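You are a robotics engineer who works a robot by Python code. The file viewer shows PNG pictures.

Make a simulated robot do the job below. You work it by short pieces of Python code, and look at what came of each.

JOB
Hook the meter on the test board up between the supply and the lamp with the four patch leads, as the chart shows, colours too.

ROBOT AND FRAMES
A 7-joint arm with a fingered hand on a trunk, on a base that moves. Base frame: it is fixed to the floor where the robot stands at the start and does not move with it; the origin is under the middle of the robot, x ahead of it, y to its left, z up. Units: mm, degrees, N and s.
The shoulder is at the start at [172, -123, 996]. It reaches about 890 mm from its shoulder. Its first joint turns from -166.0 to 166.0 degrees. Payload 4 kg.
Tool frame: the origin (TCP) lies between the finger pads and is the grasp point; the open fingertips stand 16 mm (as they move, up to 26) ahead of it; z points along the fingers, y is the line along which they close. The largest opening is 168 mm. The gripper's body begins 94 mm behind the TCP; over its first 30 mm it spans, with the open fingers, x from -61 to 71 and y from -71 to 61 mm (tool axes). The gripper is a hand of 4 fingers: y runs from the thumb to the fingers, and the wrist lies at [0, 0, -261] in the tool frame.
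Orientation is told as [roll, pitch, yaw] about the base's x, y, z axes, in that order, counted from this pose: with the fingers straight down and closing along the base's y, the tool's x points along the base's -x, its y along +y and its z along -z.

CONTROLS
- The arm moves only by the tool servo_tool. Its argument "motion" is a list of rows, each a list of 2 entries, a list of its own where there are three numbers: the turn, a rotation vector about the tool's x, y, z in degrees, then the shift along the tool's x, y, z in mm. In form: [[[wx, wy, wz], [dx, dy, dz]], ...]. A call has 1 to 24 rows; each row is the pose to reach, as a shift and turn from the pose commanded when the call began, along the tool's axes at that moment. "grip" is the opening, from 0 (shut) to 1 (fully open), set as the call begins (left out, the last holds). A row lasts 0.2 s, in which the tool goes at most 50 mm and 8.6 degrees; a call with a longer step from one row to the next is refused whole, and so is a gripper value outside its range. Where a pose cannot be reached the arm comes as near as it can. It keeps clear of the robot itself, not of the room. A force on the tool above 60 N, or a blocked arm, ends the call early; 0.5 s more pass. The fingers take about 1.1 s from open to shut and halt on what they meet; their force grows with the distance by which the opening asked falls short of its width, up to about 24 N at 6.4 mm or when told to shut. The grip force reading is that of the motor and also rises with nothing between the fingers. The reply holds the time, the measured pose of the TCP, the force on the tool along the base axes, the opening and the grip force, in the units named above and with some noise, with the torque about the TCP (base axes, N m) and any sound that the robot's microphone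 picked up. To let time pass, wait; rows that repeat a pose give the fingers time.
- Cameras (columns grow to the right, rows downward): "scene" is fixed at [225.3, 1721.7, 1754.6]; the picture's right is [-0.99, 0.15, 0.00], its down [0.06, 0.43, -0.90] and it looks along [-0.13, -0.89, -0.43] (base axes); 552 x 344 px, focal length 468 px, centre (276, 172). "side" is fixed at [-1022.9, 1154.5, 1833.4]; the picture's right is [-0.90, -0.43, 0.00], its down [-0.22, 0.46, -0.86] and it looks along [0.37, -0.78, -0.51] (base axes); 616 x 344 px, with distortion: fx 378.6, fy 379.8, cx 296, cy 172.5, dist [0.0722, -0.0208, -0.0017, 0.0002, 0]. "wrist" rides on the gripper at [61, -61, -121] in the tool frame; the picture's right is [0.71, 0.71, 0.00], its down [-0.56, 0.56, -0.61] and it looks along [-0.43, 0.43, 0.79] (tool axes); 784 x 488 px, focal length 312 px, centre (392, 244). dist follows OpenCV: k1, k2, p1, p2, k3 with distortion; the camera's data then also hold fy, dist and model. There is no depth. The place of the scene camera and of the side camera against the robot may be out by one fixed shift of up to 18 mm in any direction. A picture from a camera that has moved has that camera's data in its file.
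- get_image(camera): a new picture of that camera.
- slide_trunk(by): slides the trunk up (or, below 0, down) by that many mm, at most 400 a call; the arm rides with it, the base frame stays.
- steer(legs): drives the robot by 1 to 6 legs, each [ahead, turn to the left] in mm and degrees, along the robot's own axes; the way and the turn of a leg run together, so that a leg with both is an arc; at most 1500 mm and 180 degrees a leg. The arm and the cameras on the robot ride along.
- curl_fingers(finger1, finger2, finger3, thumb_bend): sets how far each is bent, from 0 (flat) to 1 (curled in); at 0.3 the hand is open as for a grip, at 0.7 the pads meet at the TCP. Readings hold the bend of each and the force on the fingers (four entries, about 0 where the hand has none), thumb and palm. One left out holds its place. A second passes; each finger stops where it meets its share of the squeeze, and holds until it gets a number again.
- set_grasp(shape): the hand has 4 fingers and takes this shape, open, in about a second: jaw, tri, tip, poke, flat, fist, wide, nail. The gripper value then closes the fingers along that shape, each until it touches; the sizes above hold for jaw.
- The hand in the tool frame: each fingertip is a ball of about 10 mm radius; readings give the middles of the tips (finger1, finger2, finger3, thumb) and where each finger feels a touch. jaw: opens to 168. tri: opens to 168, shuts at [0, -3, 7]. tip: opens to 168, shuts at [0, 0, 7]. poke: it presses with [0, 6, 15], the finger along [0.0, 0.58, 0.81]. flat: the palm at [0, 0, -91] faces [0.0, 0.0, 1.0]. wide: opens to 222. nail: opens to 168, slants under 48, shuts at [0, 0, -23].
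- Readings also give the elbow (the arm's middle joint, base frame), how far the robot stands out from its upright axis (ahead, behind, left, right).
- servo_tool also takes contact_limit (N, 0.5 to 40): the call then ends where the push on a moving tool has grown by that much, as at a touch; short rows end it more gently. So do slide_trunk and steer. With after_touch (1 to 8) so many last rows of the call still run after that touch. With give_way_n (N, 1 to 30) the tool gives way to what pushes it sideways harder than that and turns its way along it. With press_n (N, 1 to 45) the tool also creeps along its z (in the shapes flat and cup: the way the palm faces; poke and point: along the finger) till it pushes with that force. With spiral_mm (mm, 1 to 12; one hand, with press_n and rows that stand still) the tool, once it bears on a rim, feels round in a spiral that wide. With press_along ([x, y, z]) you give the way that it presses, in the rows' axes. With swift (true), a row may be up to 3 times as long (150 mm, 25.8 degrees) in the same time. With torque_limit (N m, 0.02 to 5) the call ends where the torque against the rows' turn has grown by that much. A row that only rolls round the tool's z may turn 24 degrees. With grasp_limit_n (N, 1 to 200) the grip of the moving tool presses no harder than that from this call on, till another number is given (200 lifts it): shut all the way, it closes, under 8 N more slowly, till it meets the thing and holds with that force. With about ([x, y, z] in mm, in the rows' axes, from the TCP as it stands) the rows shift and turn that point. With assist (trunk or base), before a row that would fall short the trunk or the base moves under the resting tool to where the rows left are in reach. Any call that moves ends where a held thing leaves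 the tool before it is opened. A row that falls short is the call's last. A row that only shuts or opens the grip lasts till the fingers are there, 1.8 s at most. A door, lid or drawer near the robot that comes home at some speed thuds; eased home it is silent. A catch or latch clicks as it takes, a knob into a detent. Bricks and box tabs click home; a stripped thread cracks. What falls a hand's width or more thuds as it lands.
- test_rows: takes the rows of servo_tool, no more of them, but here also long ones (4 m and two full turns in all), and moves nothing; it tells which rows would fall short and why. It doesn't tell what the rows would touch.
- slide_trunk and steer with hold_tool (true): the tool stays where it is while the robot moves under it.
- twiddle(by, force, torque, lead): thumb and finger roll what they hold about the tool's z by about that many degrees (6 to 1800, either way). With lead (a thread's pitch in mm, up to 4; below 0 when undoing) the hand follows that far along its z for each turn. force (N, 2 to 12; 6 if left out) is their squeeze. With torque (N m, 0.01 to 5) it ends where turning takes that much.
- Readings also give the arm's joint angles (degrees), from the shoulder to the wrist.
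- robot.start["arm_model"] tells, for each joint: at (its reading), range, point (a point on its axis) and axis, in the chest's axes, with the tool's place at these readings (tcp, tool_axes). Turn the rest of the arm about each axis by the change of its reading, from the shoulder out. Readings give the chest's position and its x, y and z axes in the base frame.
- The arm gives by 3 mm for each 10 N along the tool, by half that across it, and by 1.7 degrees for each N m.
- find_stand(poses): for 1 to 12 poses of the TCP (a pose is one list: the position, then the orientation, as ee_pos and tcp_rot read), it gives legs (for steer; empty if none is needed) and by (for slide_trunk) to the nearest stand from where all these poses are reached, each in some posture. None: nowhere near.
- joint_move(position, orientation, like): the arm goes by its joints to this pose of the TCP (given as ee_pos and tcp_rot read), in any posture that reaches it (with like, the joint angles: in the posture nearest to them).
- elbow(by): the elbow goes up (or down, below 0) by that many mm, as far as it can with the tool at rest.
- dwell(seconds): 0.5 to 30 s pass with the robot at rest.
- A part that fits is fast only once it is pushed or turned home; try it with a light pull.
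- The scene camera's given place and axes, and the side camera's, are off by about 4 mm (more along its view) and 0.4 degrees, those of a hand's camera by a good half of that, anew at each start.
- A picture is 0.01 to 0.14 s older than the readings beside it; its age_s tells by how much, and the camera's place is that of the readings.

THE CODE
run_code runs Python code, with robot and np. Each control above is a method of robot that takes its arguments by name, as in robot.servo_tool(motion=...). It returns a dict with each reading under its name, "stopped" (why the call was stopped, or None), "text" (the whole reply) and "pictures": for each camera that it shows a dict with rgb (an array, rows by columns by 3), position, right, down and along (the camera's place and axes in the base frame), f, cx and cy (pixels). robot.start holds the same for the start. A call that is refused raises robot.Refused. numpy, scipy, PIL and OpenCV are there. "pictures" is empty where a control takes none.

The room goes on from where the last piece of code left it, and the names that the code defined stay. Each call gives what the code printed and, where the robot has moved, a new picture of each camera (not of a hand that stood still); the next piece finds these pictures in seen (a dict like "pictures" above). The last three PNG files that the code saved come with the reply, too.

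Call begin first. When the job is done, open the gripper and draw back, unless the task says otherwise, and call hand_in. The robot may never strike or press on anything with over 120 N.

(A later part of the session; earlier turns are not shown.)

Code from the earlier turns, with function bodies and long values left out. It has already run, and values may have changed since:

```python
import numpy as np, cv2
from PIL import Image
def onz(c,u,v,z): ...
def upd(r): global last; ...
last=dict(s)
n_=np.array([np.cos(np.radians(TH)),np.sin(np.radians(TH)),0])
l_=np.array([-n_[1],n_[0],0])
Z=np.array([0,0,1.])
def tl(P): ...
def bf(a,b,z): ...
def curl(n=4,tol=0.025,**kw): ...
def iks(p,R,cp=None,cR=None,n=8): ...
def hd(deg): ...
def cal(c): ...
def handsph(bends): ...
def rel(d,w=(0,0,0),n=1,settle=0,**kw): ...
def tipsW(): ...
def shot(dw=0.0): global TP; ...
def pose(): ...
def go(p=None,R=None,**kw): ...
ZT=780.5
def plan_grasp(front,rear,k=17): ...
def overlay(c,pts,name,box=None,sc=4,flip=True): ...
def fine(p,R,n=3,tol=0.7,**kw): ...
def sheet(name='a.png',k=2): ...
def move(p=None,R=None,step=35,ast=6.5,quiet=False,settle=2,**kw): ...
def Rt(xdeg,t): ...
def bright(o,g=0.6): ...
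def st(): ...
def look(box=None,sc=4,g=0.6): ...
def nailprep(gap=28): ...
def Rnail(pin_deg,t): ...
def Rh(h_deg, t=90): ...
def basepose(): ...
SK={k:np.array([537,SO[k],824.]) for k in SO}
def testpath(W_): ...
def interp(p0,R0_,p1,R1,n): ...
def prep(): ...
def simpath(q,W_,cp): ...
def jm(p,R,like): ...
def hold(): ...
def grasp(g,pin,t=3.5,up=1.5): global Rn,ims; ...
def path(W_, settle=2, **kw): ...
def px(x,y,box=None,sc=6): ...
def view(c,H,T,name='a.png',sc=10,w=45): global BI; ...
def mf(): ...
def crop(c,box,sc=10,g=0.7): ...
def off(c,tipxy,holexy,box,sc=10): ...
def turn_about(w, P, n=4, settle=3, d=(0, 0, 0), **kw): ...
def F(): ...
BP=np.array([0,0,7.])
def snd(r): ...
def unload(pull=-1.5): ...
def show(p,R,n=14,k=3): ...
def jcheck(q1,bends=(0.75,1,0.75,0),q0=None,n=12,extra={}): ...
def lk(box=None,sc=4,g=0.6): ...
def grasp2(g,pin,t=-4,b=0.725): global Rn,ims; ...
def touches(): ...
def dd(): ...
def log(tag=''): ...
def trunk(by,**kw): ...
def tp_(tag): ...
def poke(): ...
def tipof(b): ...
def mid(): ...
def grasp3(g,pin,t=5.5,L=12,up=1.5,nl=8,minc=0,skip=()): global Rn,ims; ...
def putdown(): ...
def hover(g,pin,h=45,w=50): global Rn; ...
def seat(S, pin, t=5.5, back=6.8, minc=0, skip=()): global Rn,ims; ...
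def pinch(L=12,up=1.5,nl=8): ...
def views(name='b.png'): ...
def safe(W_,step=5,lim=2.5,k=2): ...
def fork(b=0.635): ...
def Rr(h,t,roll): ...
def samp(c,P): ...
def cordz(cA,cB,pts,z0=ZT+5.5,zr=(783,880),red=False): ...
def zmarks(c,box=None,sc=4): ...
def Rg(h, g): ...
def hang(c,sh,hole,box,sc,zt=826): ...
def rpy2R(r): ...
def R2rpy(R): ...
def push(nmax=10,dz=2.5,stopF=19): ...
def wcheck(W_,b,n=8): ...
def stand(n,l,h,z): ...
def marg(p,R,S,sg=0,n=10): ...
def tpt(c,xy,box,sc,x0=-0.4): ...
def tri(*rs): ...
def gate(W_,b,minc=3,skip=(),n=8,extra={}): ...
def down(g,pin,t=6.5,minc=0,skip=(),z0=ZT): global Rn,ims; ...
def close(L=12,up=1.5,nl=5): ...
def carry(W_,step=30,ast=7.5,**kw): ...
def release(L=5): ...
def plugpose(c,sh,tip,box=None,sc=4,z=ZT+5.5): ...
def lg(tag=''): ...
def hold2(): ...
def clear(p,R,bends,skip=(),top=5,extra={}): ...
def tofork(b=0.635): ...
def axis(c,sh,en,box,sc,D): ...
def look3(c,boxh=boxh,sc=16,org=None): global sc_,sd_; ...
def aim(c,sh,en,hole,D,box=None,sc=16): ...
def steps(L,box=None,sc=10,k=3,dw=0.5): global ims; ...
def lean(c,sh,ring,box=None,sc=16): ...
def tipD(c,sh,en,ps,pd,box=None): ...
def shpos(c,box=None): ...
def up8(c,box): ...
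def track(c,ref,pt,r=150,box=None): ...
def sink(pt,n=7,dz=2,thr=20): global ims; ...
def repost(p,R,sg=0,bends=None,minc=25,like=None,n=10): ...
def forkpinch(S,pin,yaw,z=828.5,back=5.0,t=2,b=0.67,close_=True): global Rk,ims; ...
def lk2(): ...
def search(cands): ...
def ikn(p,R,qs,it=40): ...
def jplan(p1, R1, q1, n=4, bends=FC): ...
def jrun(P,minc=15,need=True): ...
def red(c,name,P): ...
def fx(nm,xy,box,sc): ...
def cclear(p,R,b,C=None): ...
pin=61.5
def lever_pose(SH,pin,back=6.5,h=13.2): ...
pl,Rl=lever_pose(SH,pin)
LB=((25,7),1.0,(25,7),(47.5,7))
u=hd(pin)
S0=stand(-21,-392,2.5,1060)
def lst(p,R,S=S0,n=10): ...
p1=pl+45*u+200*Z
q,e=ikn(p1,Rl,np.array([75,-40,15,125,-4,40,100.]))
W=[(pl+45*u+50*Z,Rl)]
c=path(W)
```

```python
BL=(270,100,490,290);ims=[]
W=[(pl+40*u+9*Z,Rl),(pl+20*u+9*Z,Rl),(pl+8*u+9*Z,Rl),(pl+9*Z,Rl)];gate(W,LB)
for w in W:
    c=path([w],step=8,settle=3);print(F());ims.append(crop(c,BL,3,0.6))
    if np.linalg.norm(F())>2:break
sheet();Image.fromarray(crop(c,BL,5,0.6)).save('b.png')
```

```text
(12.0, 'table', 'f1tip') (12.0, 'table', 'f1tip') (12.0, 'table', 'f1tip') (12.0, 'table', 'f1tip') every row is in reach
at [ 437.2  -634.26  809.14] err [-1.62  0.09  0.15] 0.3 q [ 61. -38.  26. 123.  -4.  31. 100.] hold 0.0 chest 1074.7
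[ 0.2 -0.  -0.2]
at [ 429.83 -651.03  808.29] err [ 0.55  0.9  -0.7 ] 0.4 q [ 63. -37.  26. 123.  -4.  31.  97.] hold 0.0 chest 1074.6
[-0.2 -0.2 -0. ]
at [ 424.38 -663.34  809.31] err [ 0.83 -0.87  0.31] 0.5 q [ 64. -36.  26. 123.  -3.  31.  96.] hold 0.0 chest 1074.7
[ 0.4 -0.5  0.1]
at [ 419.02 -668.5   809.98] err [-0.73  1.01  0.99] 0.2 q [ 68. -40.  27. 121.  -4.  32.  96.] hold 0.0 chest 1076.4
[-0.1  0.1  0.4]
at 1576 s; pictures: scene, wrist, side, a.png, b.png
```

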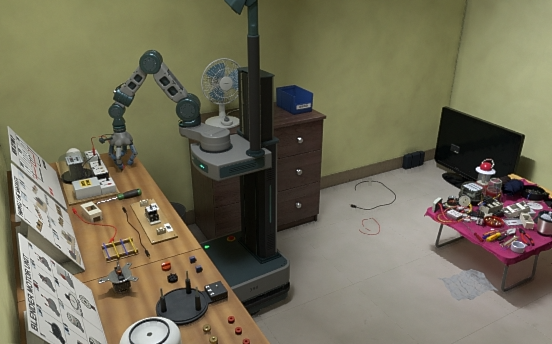

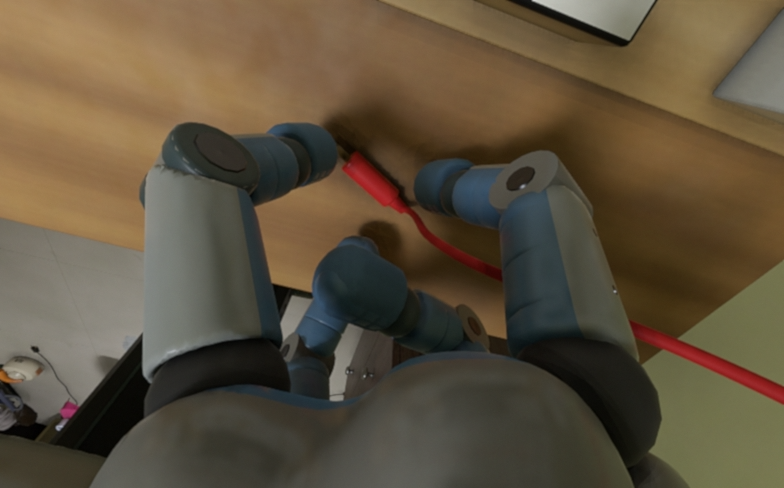

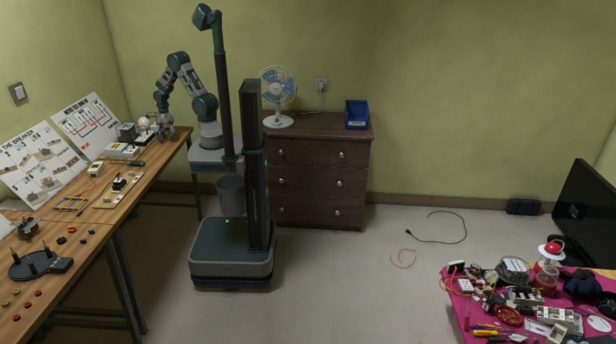

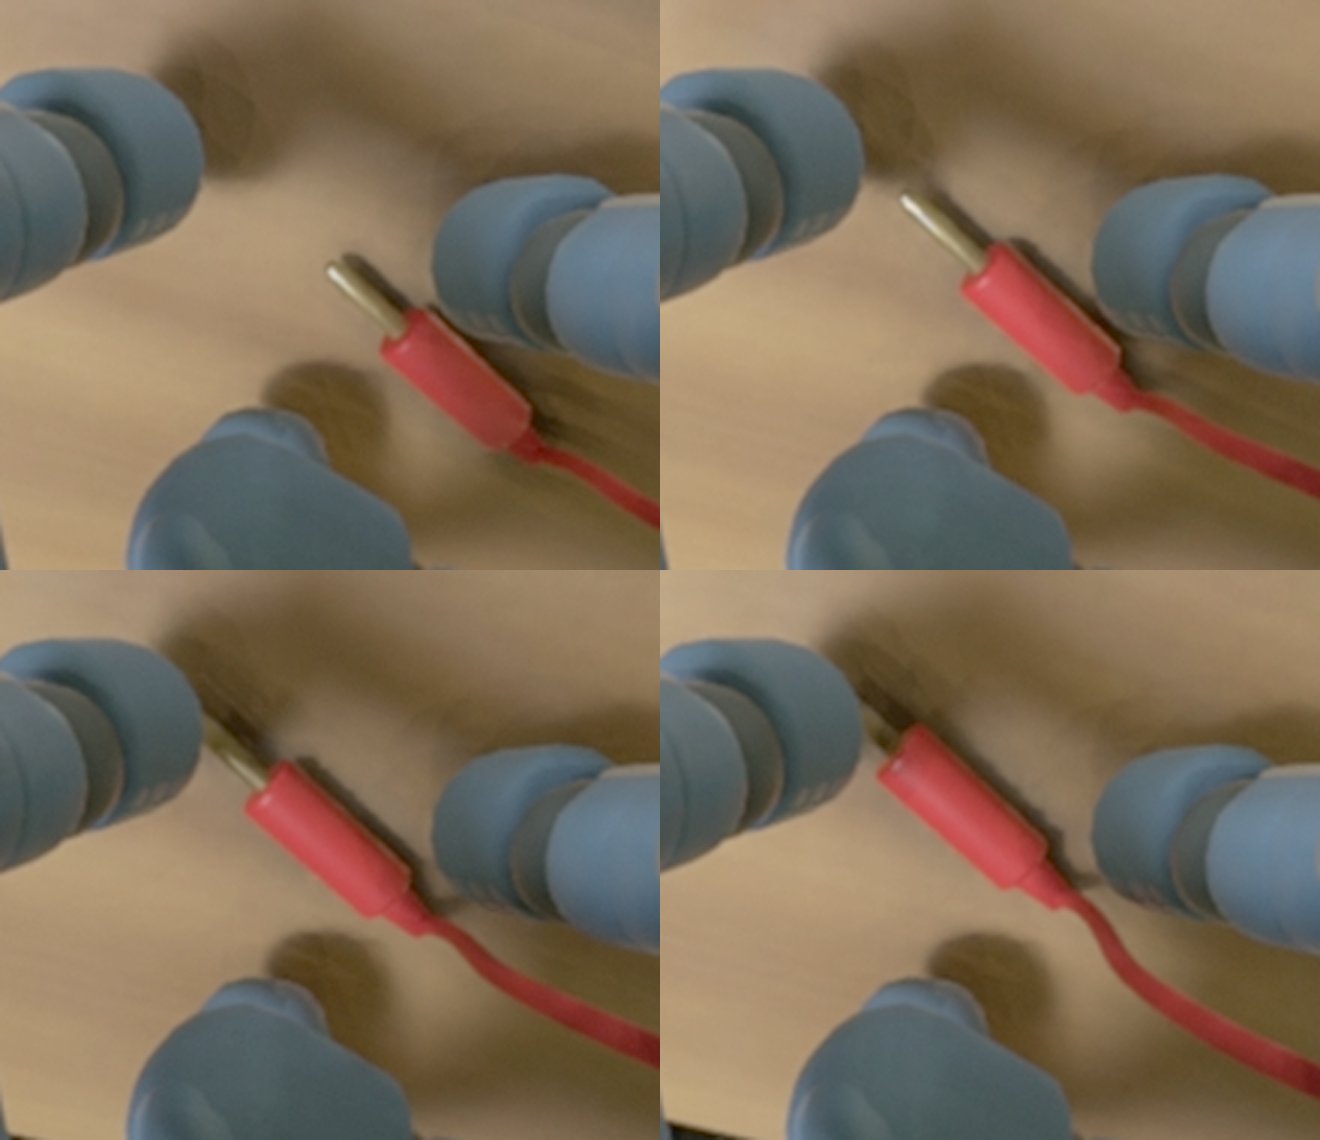

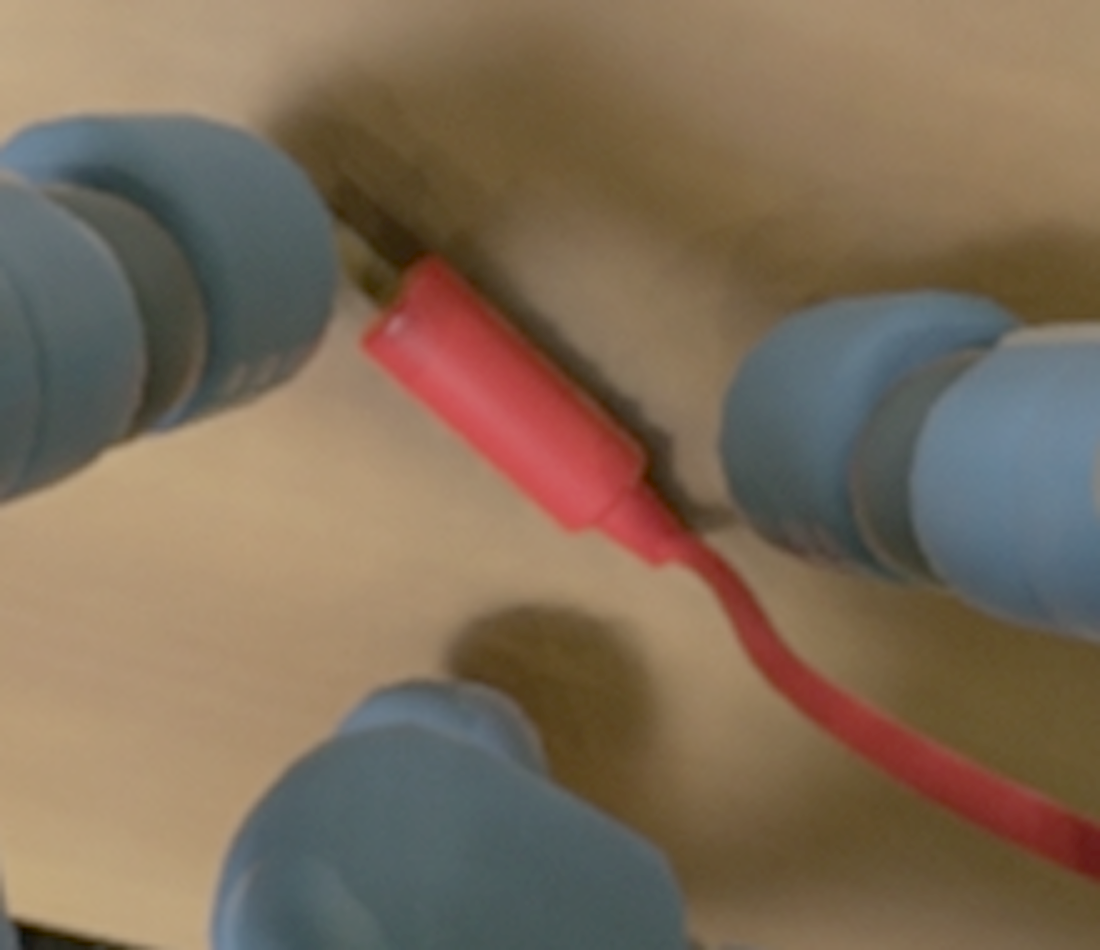

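```python
def lever_err(c,sh,fr,box,sc,z=ZT+5.5,back=6.5):
    cc=cal(c);a=onz(cc,*px(*sh,box,sc),z);b=onz(cc,*px(*fr,box,sc),z);d=(b-a)/np.linalg.norm(b-a)
    h=np.degrees(np.arctan2(d@l_,d@n_));m=(a+b)/2;s=m-15*d
    t=np.array(last['fingertips']);B=c['tp']+c['tR']@((t[0]+t[2])/2);Th=c['tp']+c['tR']@t[3];v=hd(h+90)
    print('shoulder',tl(s).round(1),'heading %.1f len %.1f'%(h,np.linalg.norm(b-a)),'hand heading %.1f'%np.degrees(np.arctan2(-c['tR'][:,1]@l_,-c['tR'][:,1]@n_)))
    print('fork along %.1f across %.1f h %.1f | thumb from face %.1f across %.1f h %.1f'%((B-s)@d,(B-s)@v,B[2]-ZT,(Th-s)@d-30,(Th-s)@v,Th[2]-ZT))
    return s,h
SH,pin=lever_err(c,(612,502),(400,303),BL,5)
Image.fromarray(overlay(c,[SH+hd(pin)*k+hd(pin+90)*j for k in(-10,0,30,47.5) for j in(0,)],None,BL,5)).save('a.png')
```

```text
shoulder [ 422.5 -664.3  786. ] heading 60.4 len 30.6 hand heading 61.3
fork along -4.8 across 1.1 h 23.2 | thumb from face 14.3 across 1.6 h 25.0
at 1576 s; pictures: a.png
```

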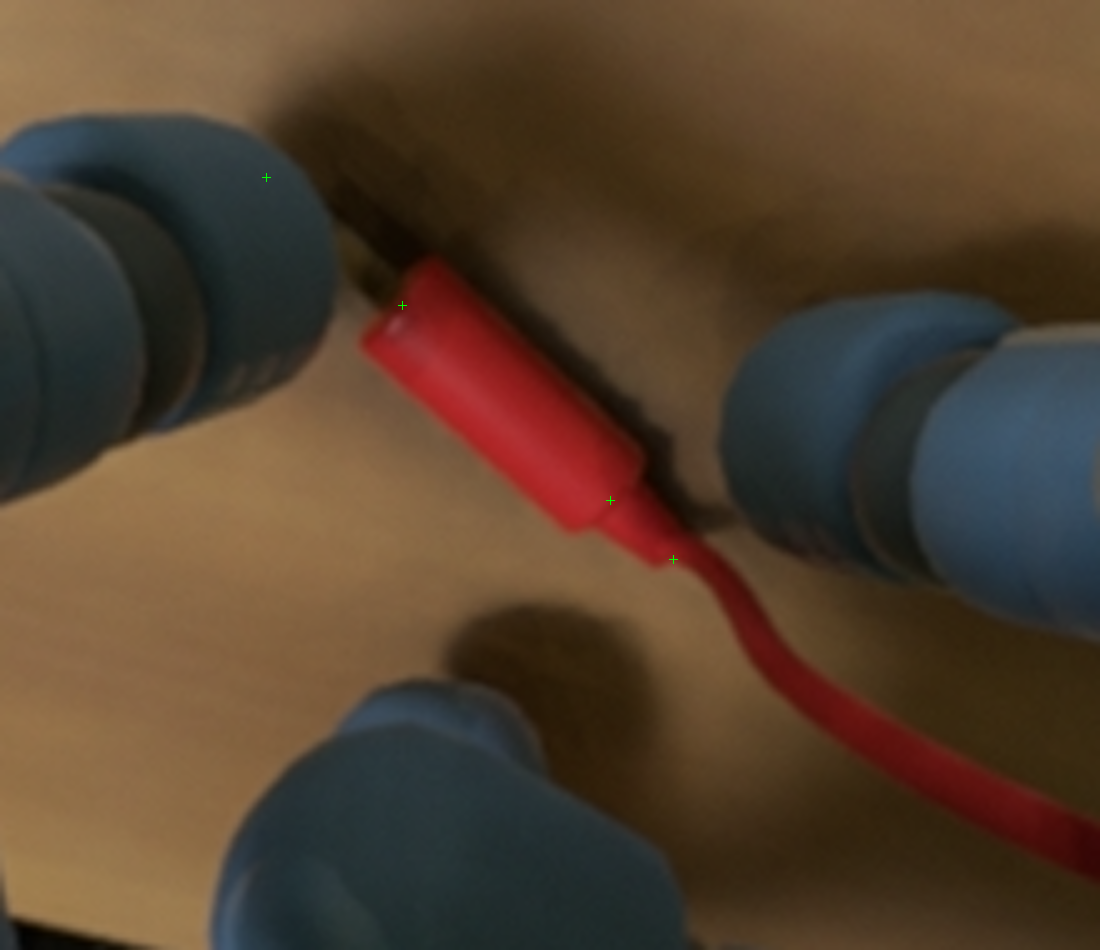

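```python
def nudge(SH,pin,along=-5.7,n=3):
    for k in range(n):
        cs_=[shot() for i in range(2)];t=np.array(last['fingertips'])
        Th=np.mean([c['tp']+c['tR']@t[3] for c in cs_],0);B=np.mean([c['tp']+c['tR']@((t[0]+t[2])/2) for c in cs_],0)
        ea=along-(B-SH)@hd(pin);ec=-(Th-SH)@hd(pin+90);print('  err along %.1f across %.1f h %.1f'%(ea,ec,Th[2]-ZT))
        if abs(ea)<1.2 and abs(ec)<0.7 or k==n-1:break
        rel(ea*hd(pin)+ec*hd(pin+90),n=1,settle=2)
    return Th[2]-ZT
hT=nudge(SH,pin,n=4)
ims=[];r=trunk(-(hT-19),contact_limit=1.5);c=shot();ims.append(crop(c,BL,3,0.6));lever_err(c,(612,502),(400,303),BL,5) if False else None
for k in range(3):
    r=trunk(-2,contact_limit=1.5);c=shot();t=np.array(last['fingertips']);print('thumb h %.1f'%((c['tp']+c['tR']@t[3])[2]-ZT),r['stopped'],F(),last['finger forces'][:5],touches());ims.append(crop(c,BL,3,0.6))
    if r['stopped'] or last['finger forces'][4]>1.0:break
sheet()
```

```text
err along -0.9 across -1.6 h 25.0
  err along 0.3 across 1.5 h 23.2
  err along 0.6 across -0.4 h 23.4
thumb h 17.3 None [-0.6 -0.3  0.3] [0.0, 0.0, 0.0, 0.0, 0.0] [None, None, None, None]
thumb h 16.0 None [-0.4 -0.2  0. ] [0.0, 0.0, 0.0, 0.0, 0.2] [None, None, None, None]
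thumb h 16.0 None [ 0.4 -0.4  0.3] [0.0, 0.0, 0.0, 0.0, 0.1] [None, None, None, None]
at 1581 s; pictures: scene, wrist, side, a.png
```

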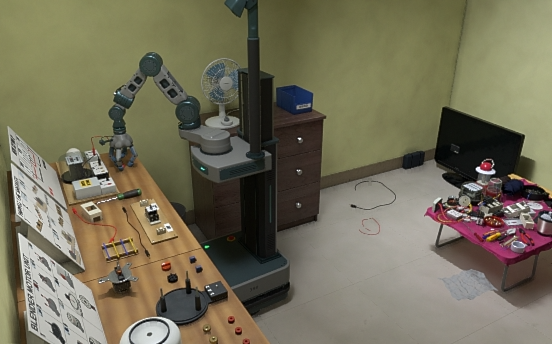

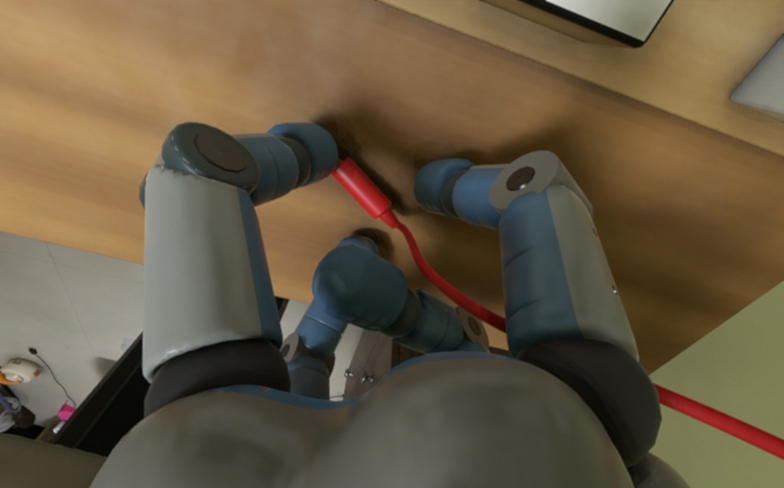

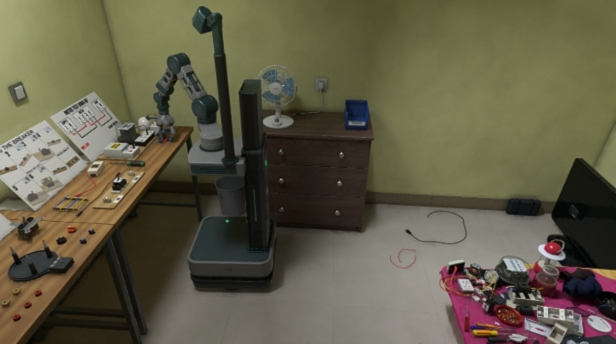

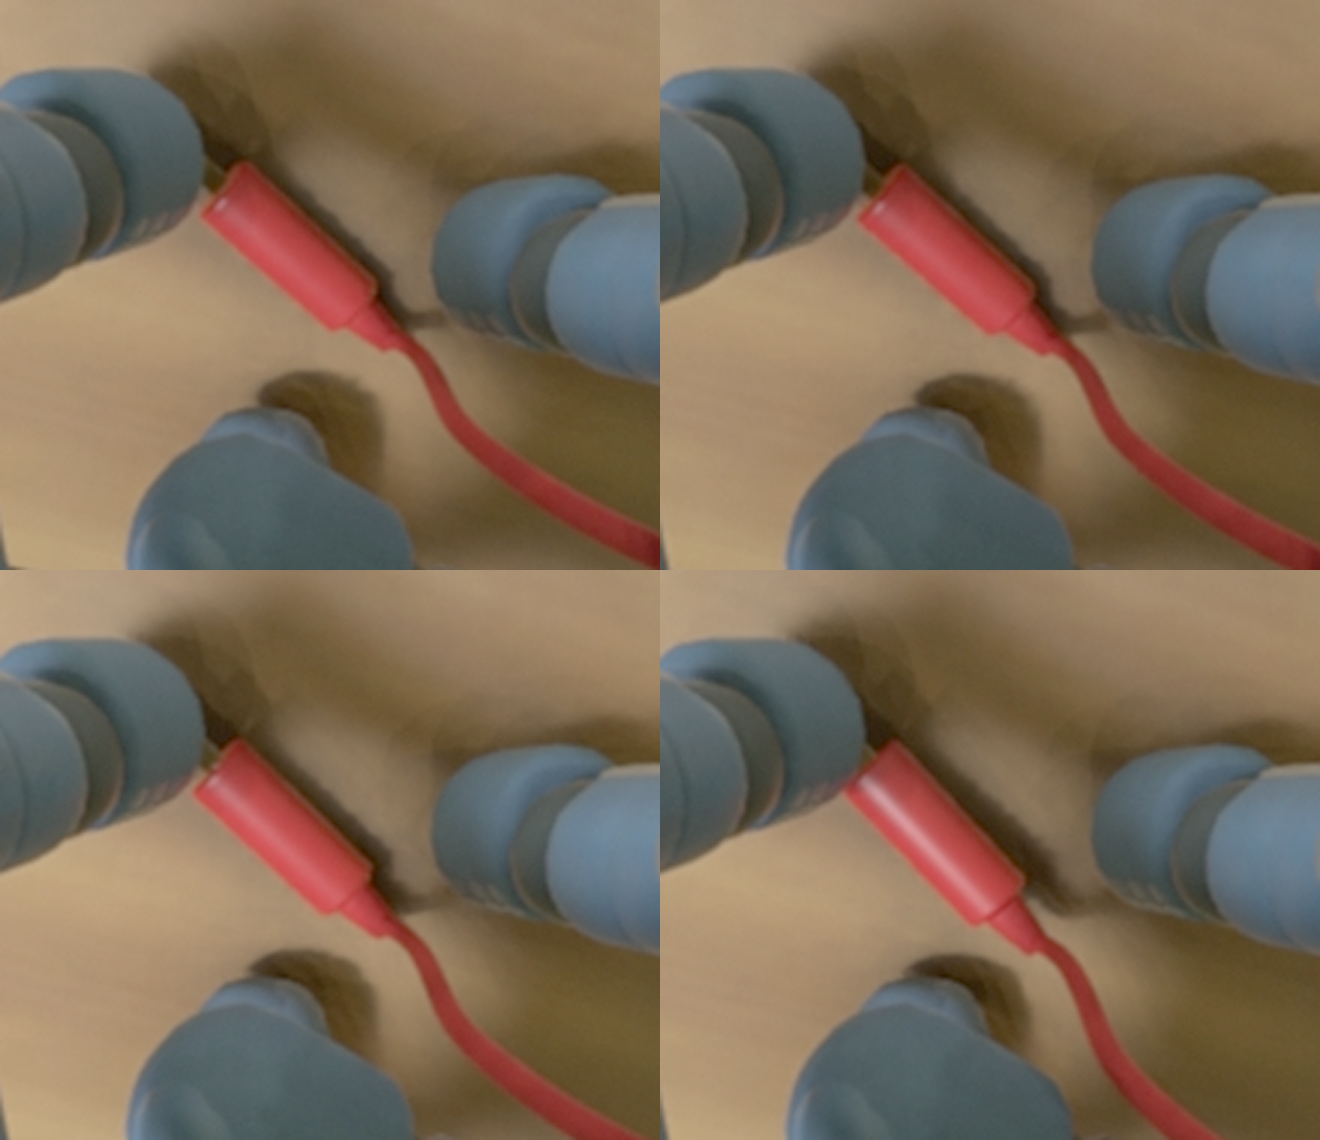

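```python
ims=[]
for k in range(3):
    r=trunk(-1.2,contact_limit=1.5);c=shot();t=np.array(last['fingertips']);print('thumb h %.1f'%((c['tp']+c['tR']@t[3])[2]-ZT),r['stopped'],F(),last['finger forces'][:5],touches(),t[3]);ims.append(crop(c,BL,3,0.6))
    if r['stopped'] or last['finger forces'][4]>0.8:break
sheet()
Image.fromarray(overlay(c,[c['tp']+c['tR']@np.array([0,y,6.3]) for y in(-6.5,0,3.5)],None,BL,5)).save('b.png')
```

```text
thumb h 14.3 the force on the tool changed by as much as was asked; the commanded pose is now the measured one [-0.2 -0.5  0. ] [0.0, 0.0, 0.1, 0.0, 0.2] [None, None, None, None] [  0.4 -49.3   5.9]
at 1582 s; pictures: scene, wrist, side, a.png, b.png
```

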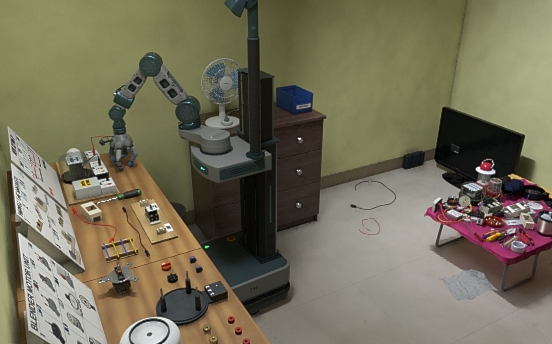

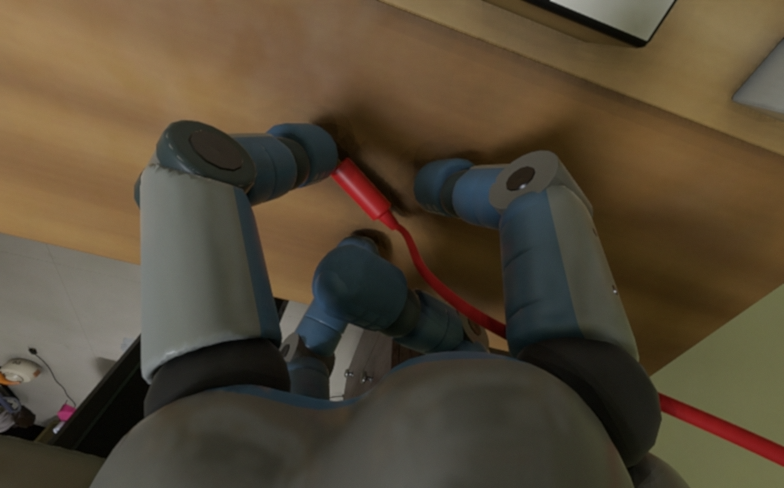

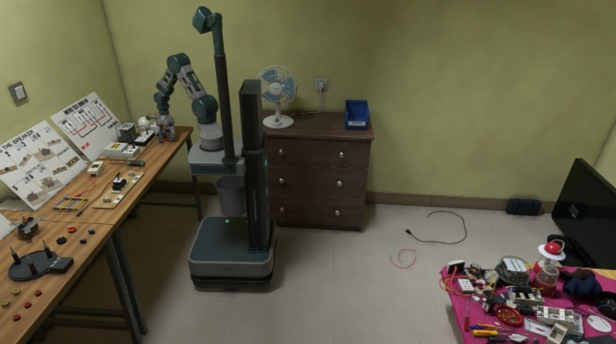

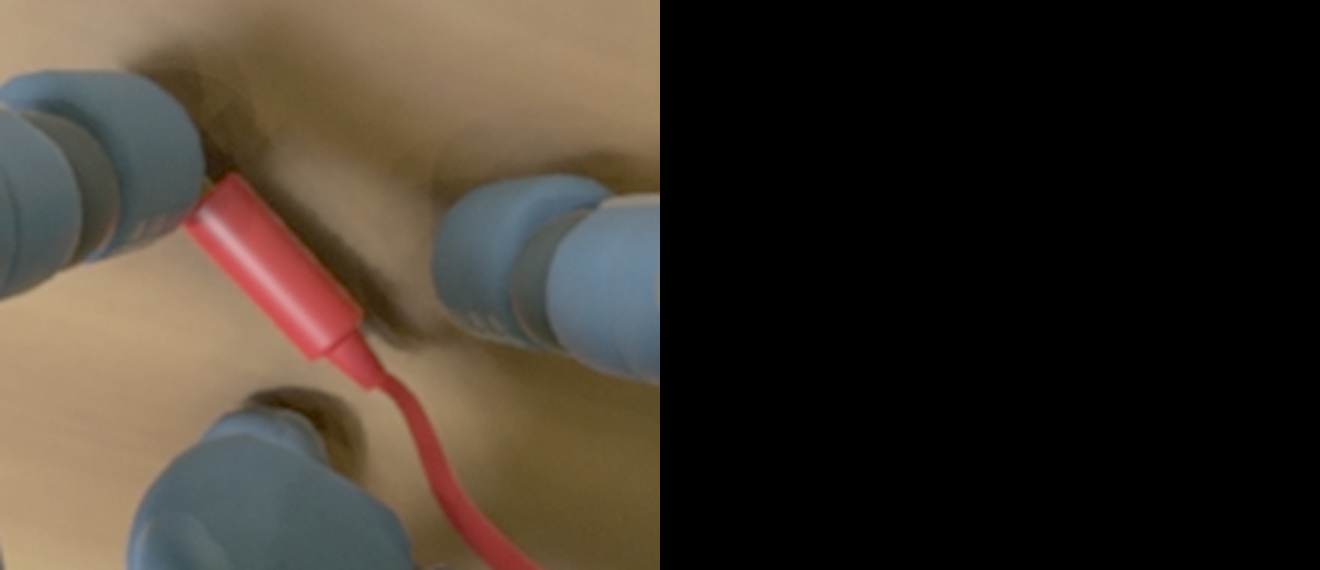

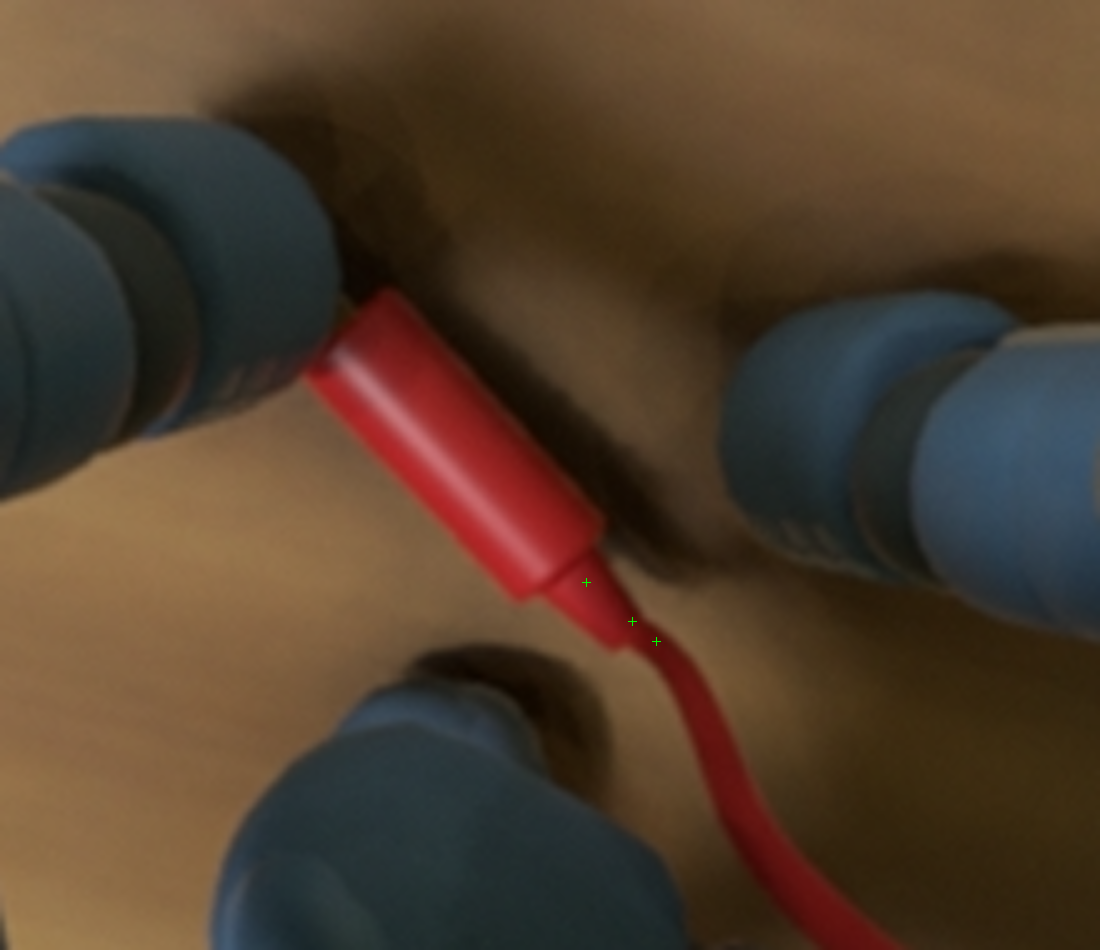

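```python
for nm,xy in [('face',(348,330)),('sh',(563,562)),('end',(628,638))]:
    print(nm,[tpt(c,xy,BL,5,x0).round(1).tolist() for x0 in(-1,0,1)],[round((c['tp']+c['tR']@tpt(c,xy,BL,5,x0))[2]-ZT,1) for x0 in (-1,0,1)])
print((c['tp']+c['tR']@np.array([0,0,6.3]))[2]-ZT)
```

```text
face [[-1.0, -37.7, 17.9], [0.0, -38.1, 15.6], [1.0, -38.6, 13.3]] [np.float64(1.7), np.float64(4.0), np.float64(6.3)]
sh [[-1.0, -8.8, 8.7], [0.0, -9.6, 6.5], [1.0, -10.5, 4.4]] [np.float64(9.3), np.float64(11.5), np.float64(13.7)]
end [[-1.0, 0.4, 4.7], [0.0, -0.7, 2.6], [1.0, -1.7, 0.5]] [np.float64(12.8), np.float64(14.9), np.float64(17.1)]
11.232536603302378
at 1582 s; pictures: none, as the robot has not moved
```

```python
upd(robot.curl_fingers(thumb_bend=0.53));c=shot();st();print(last['bend'])
def lv(c,name='b.png'):
    o=overlay(c,[c['tp']+c['tR']@np.array([0,y,6.3]) for y in(-6.5,0,3.5)],None,BL,5);Image.fromarray(bright(o,0.7)).save(name)
lv(c)
```

```text
tips [[25.4, 0.1, 6.9], [0.3, -23.7, -51.9], [-25.8, -0.6, 5.7], [0.4, -46.4, 6.9]] ff [0.0, 0.0, 0.0, 0.1, 0.1] gf 0.1 F [-0.5, 0.2, -1.3] [0.04, 0.33, 0.71] 
  touch 
[0.62, 1.0, 0.62, 0.52]
at 1583 s; pictures: scene, wrist, side, b.png
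```

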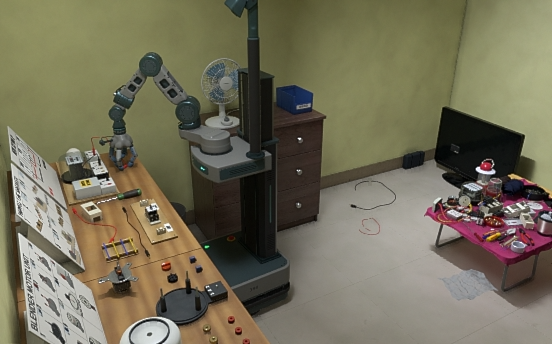

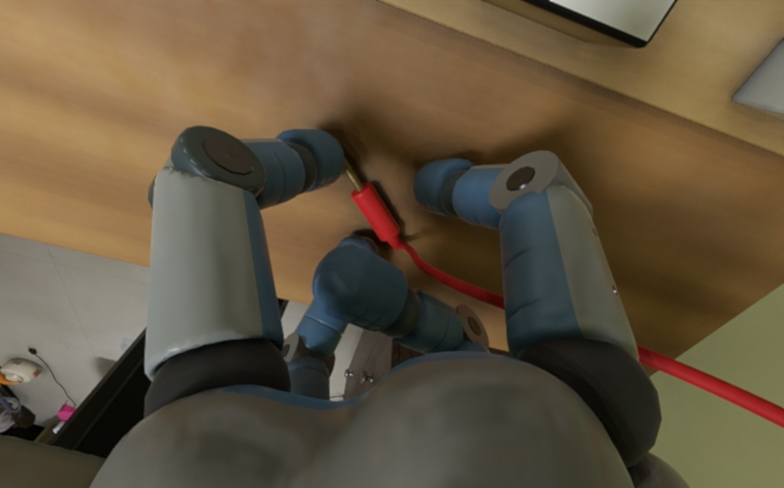

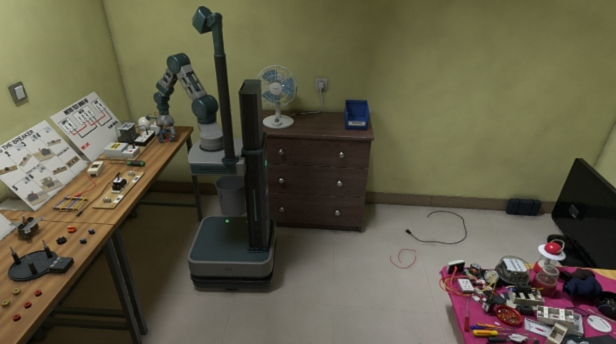

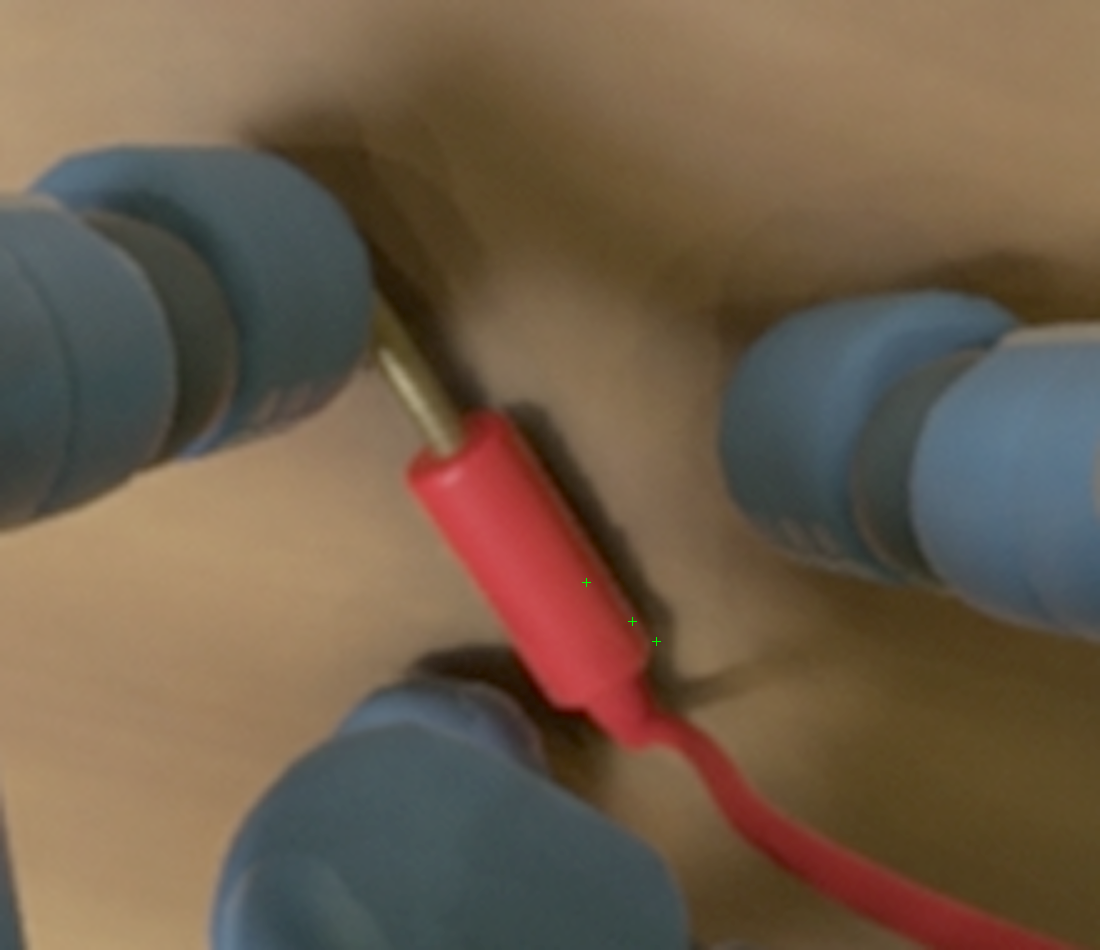

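```python
trunk(10);c=shot()
Image.fromarray(crop(c,BL,5,0.6)).save('a.png');st()
```

```text
tips [[25.4, 0.1, 6.9], [0.3, -23.7, -51.9], [-25.8, -0.6, 5.7], [0.4, -45.6, 7.8]] ff [0.0, 0.0, 0.0, 0.0, 0.0] gf 0.0 F [-0.7, 0.1, 0.2] None 
  touch
at 1584 s; pictures: scene, wrist, side, a.png
```

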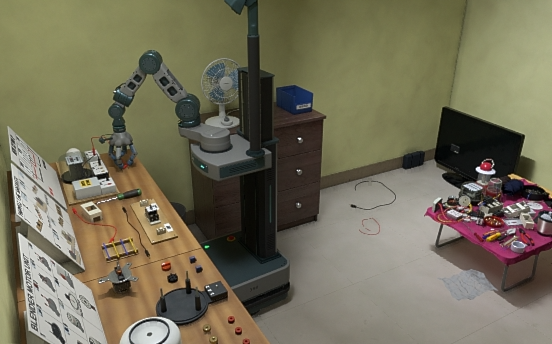

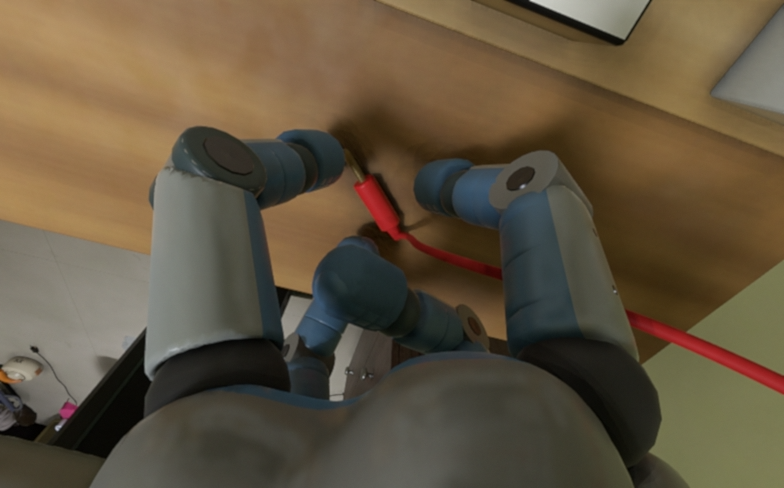

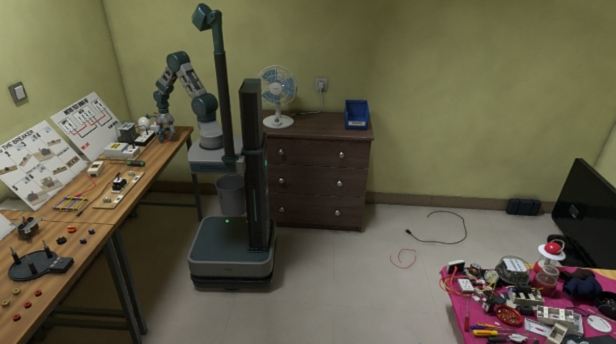

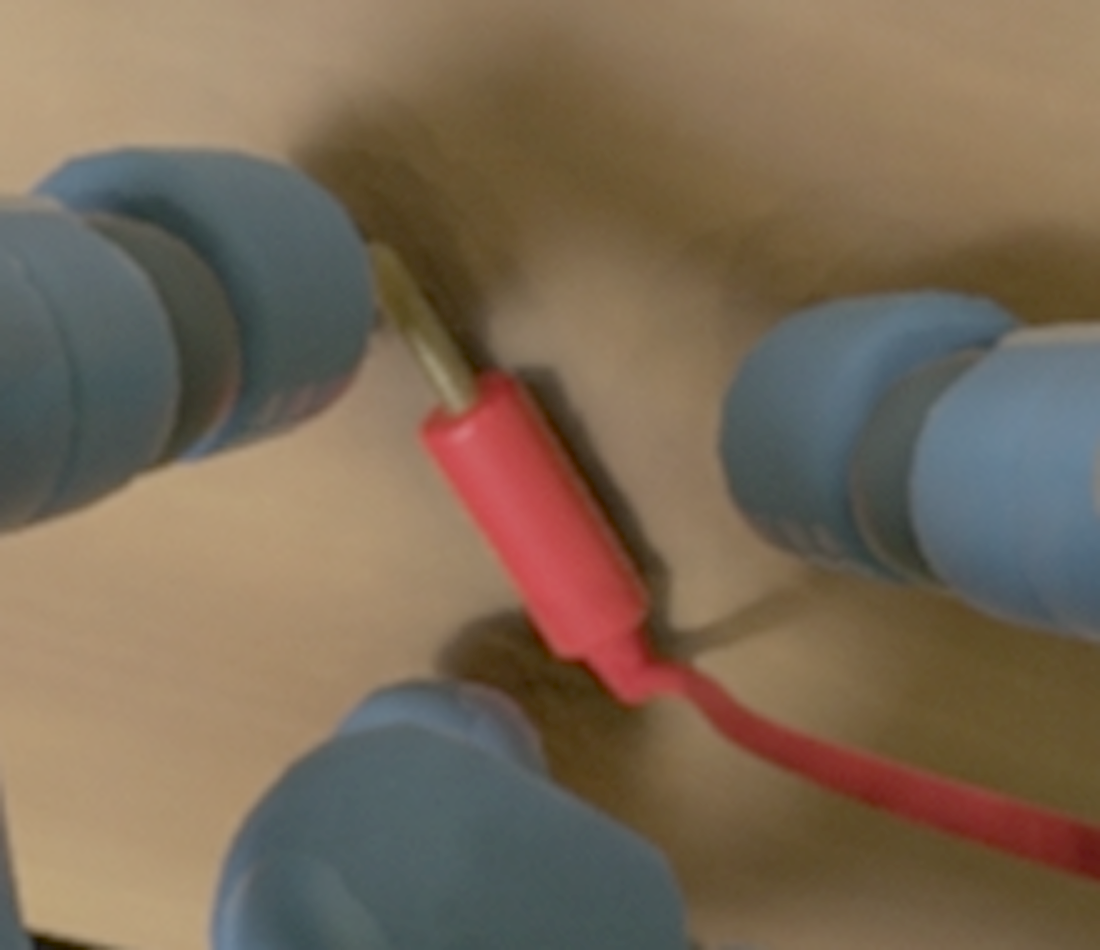

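```python
SH,pin=lever_err(c,(607,632),(467,405),BL,5)
def lever_pose(SH,pin,back=3.2,h=13.2,t=0.5): 
    R=Rnail(pin+180,t);G=SH-back*hd(pin);G[2]=ZT+h;return G-R@np.array([0,0,6.3]),R
pl,Rl=lever_pose(SH,pin);LB=((25,7),1.0,(25,7),(46,7))
W=[(pl+9*Z,Rl)];gate(W,LB);c=path(W,step=5,settle=3)
Image.fromarray(crop(c,BL,5,0.6)).save('a.png')
```

```text
shoulder [ 408.5 -671.   786. ] heading 44.0 len 31.0 hand heading 61.3
fork along 8.5 across -7.9 h 21.6 | thumb from face 22.0 across 5.0 h 22.5
(11.4, 'table', 'f3tip') every row is in reach
at [ 405.6 -673.5  807.8] err [-0.53 -0.23 -1.2 ] 0.2 q [ 64. -36.  24. 126.  -0.  30. 111.] hold 0.0 chest 1074.9
at 1586 s; pictures: scene, wrist, side, a.png
```

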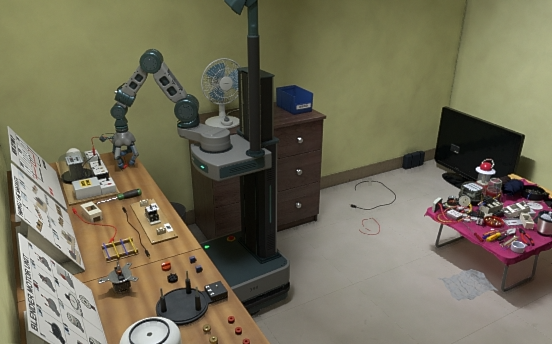

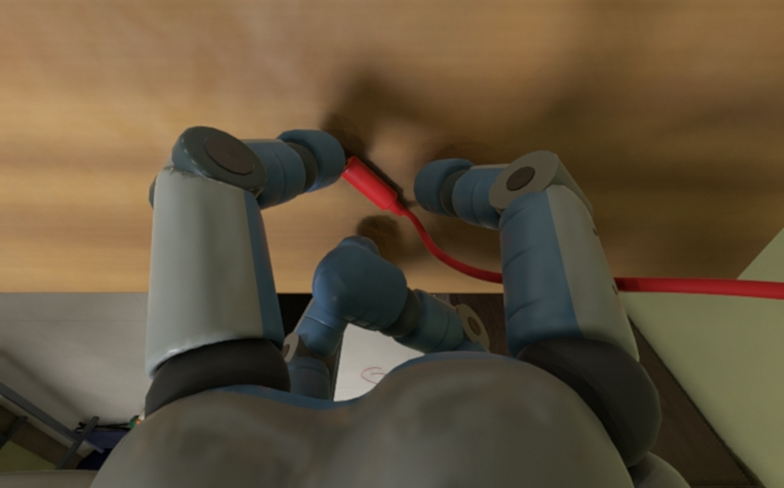

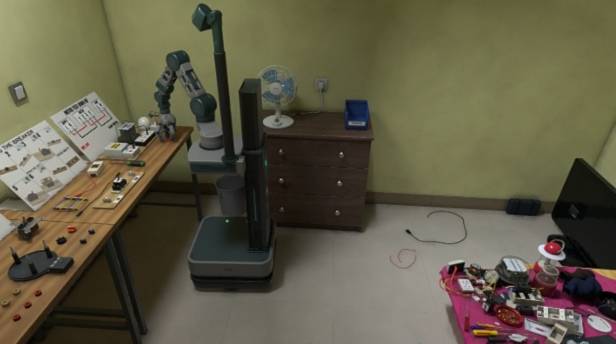

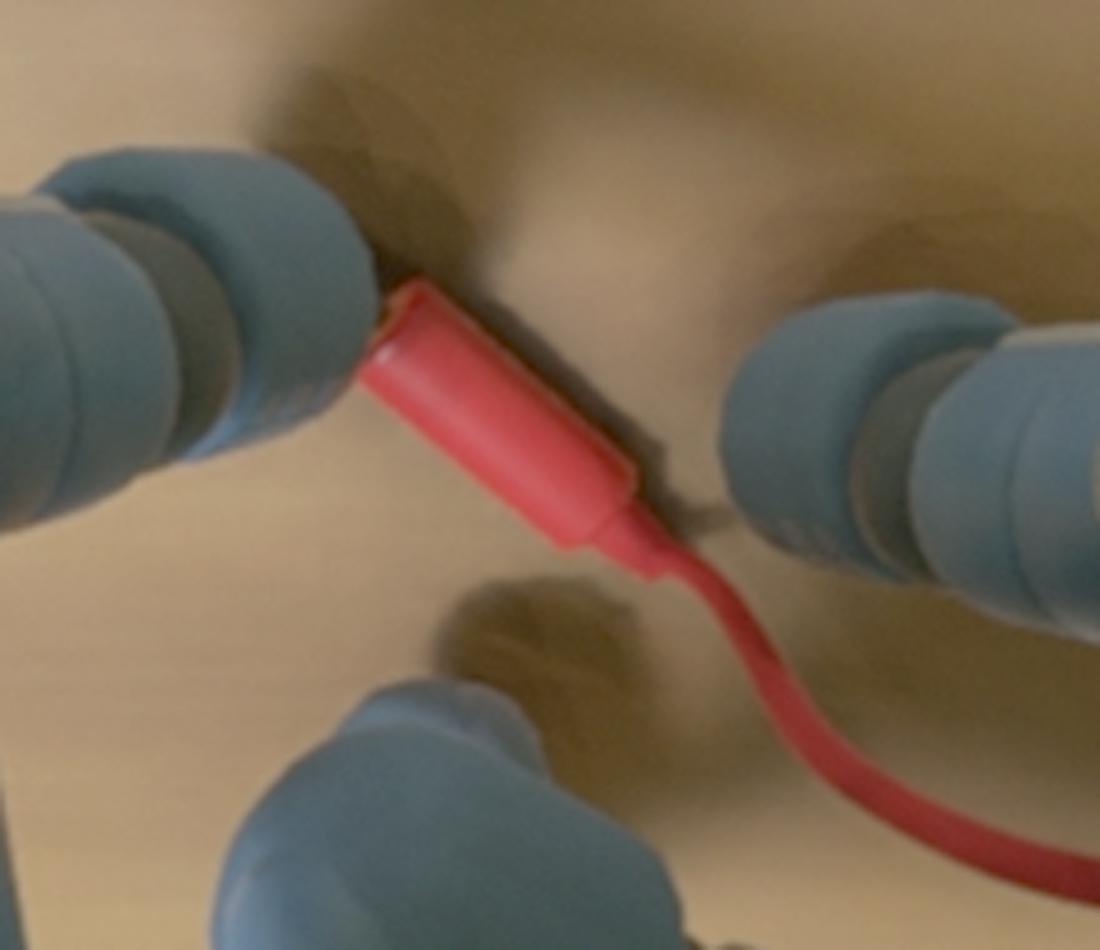

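```python
SH,pin=lever_err(c,(603,517),(391,325),BL,5)
hT=nudge(SH,pin,along=-3.2,n=4)
def press(hT):
    global ims,c
    ims=[];r=trunk(-(hT-17.5),contact_limit=1.5)
    for k in range(6):
        c=shot();t=np.array(last['fingertips']);print('thumb h %.1f fork h %.1f'%((c['tp']+c['tR']@t[3])[2]-ZT,(c['tp']+c['tR']@(t[0]+t[2])/2)[2]-ZT),r['stopped'] and 'stop',F(),last['finger forces'][:5],t[3]);ims.append(crop(c,BL,2,0.6))
        if r['stopped'] or last['finger forces'][4]>0.6 or t[3][2]<z0T-0.5 or k==5:break
        r=trunk(-1.2,contact_limit=1.5)
    sheet(k=3);lv(c)
z0T=last['fingertips'][3][2];press(hT)
```

```text
shoulder [ 408.8 -670.4  786. ] heading 42.9 len 30.1 hand heading 44.1
fork along -4.1 across 0.1 h 21.0 | thumb from face 11.3 across 0.4 h 20.0
  err along 0.9 across -0.4 h 20.0
thumb h 19.0 fork h 20.1 None [-0.9  0.2  0.8] [0.0, 0.0, 0.1, 0.0, 0.0] [  0.4 -45.6   7.8]
thumb h 18.2 fork h 19.2 None [-0.  -0.6  0. ] [0.0, 0.1, 0.0, 0.0, 0.1] [  0.4 -45.6   7.8]
thumb h 16.0 fork h 17.1 None [-0.9 -0.1 -1.3] [0.1, 0.0, 0.0, 0.0, 0.2] [  0.4 -45.6   7.8]
thumb h 15.9 fork h 17.1 None [-0.6  0.  -0.9] [0.0, 0.1, 0.1, 0.1, 0.2] [  0.4 -45.6   7.8]
thumb h 14.9 fork h 16.0 None [ 0.1 -0.5  0. ] [0.1, 0.0, 0.1, 0.1, 0.2] [  0.4 -45.6   7.8]
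thumb h 12.8 fork h 13.9 None [ 0.5 -0.3  1.2] [0.0, 0.0, 0.1, 0.1, 1.7] [  0.4 -45.6   7.8]
at 1590 s; pictures: scene, wrist, side, a.png, b.png
```

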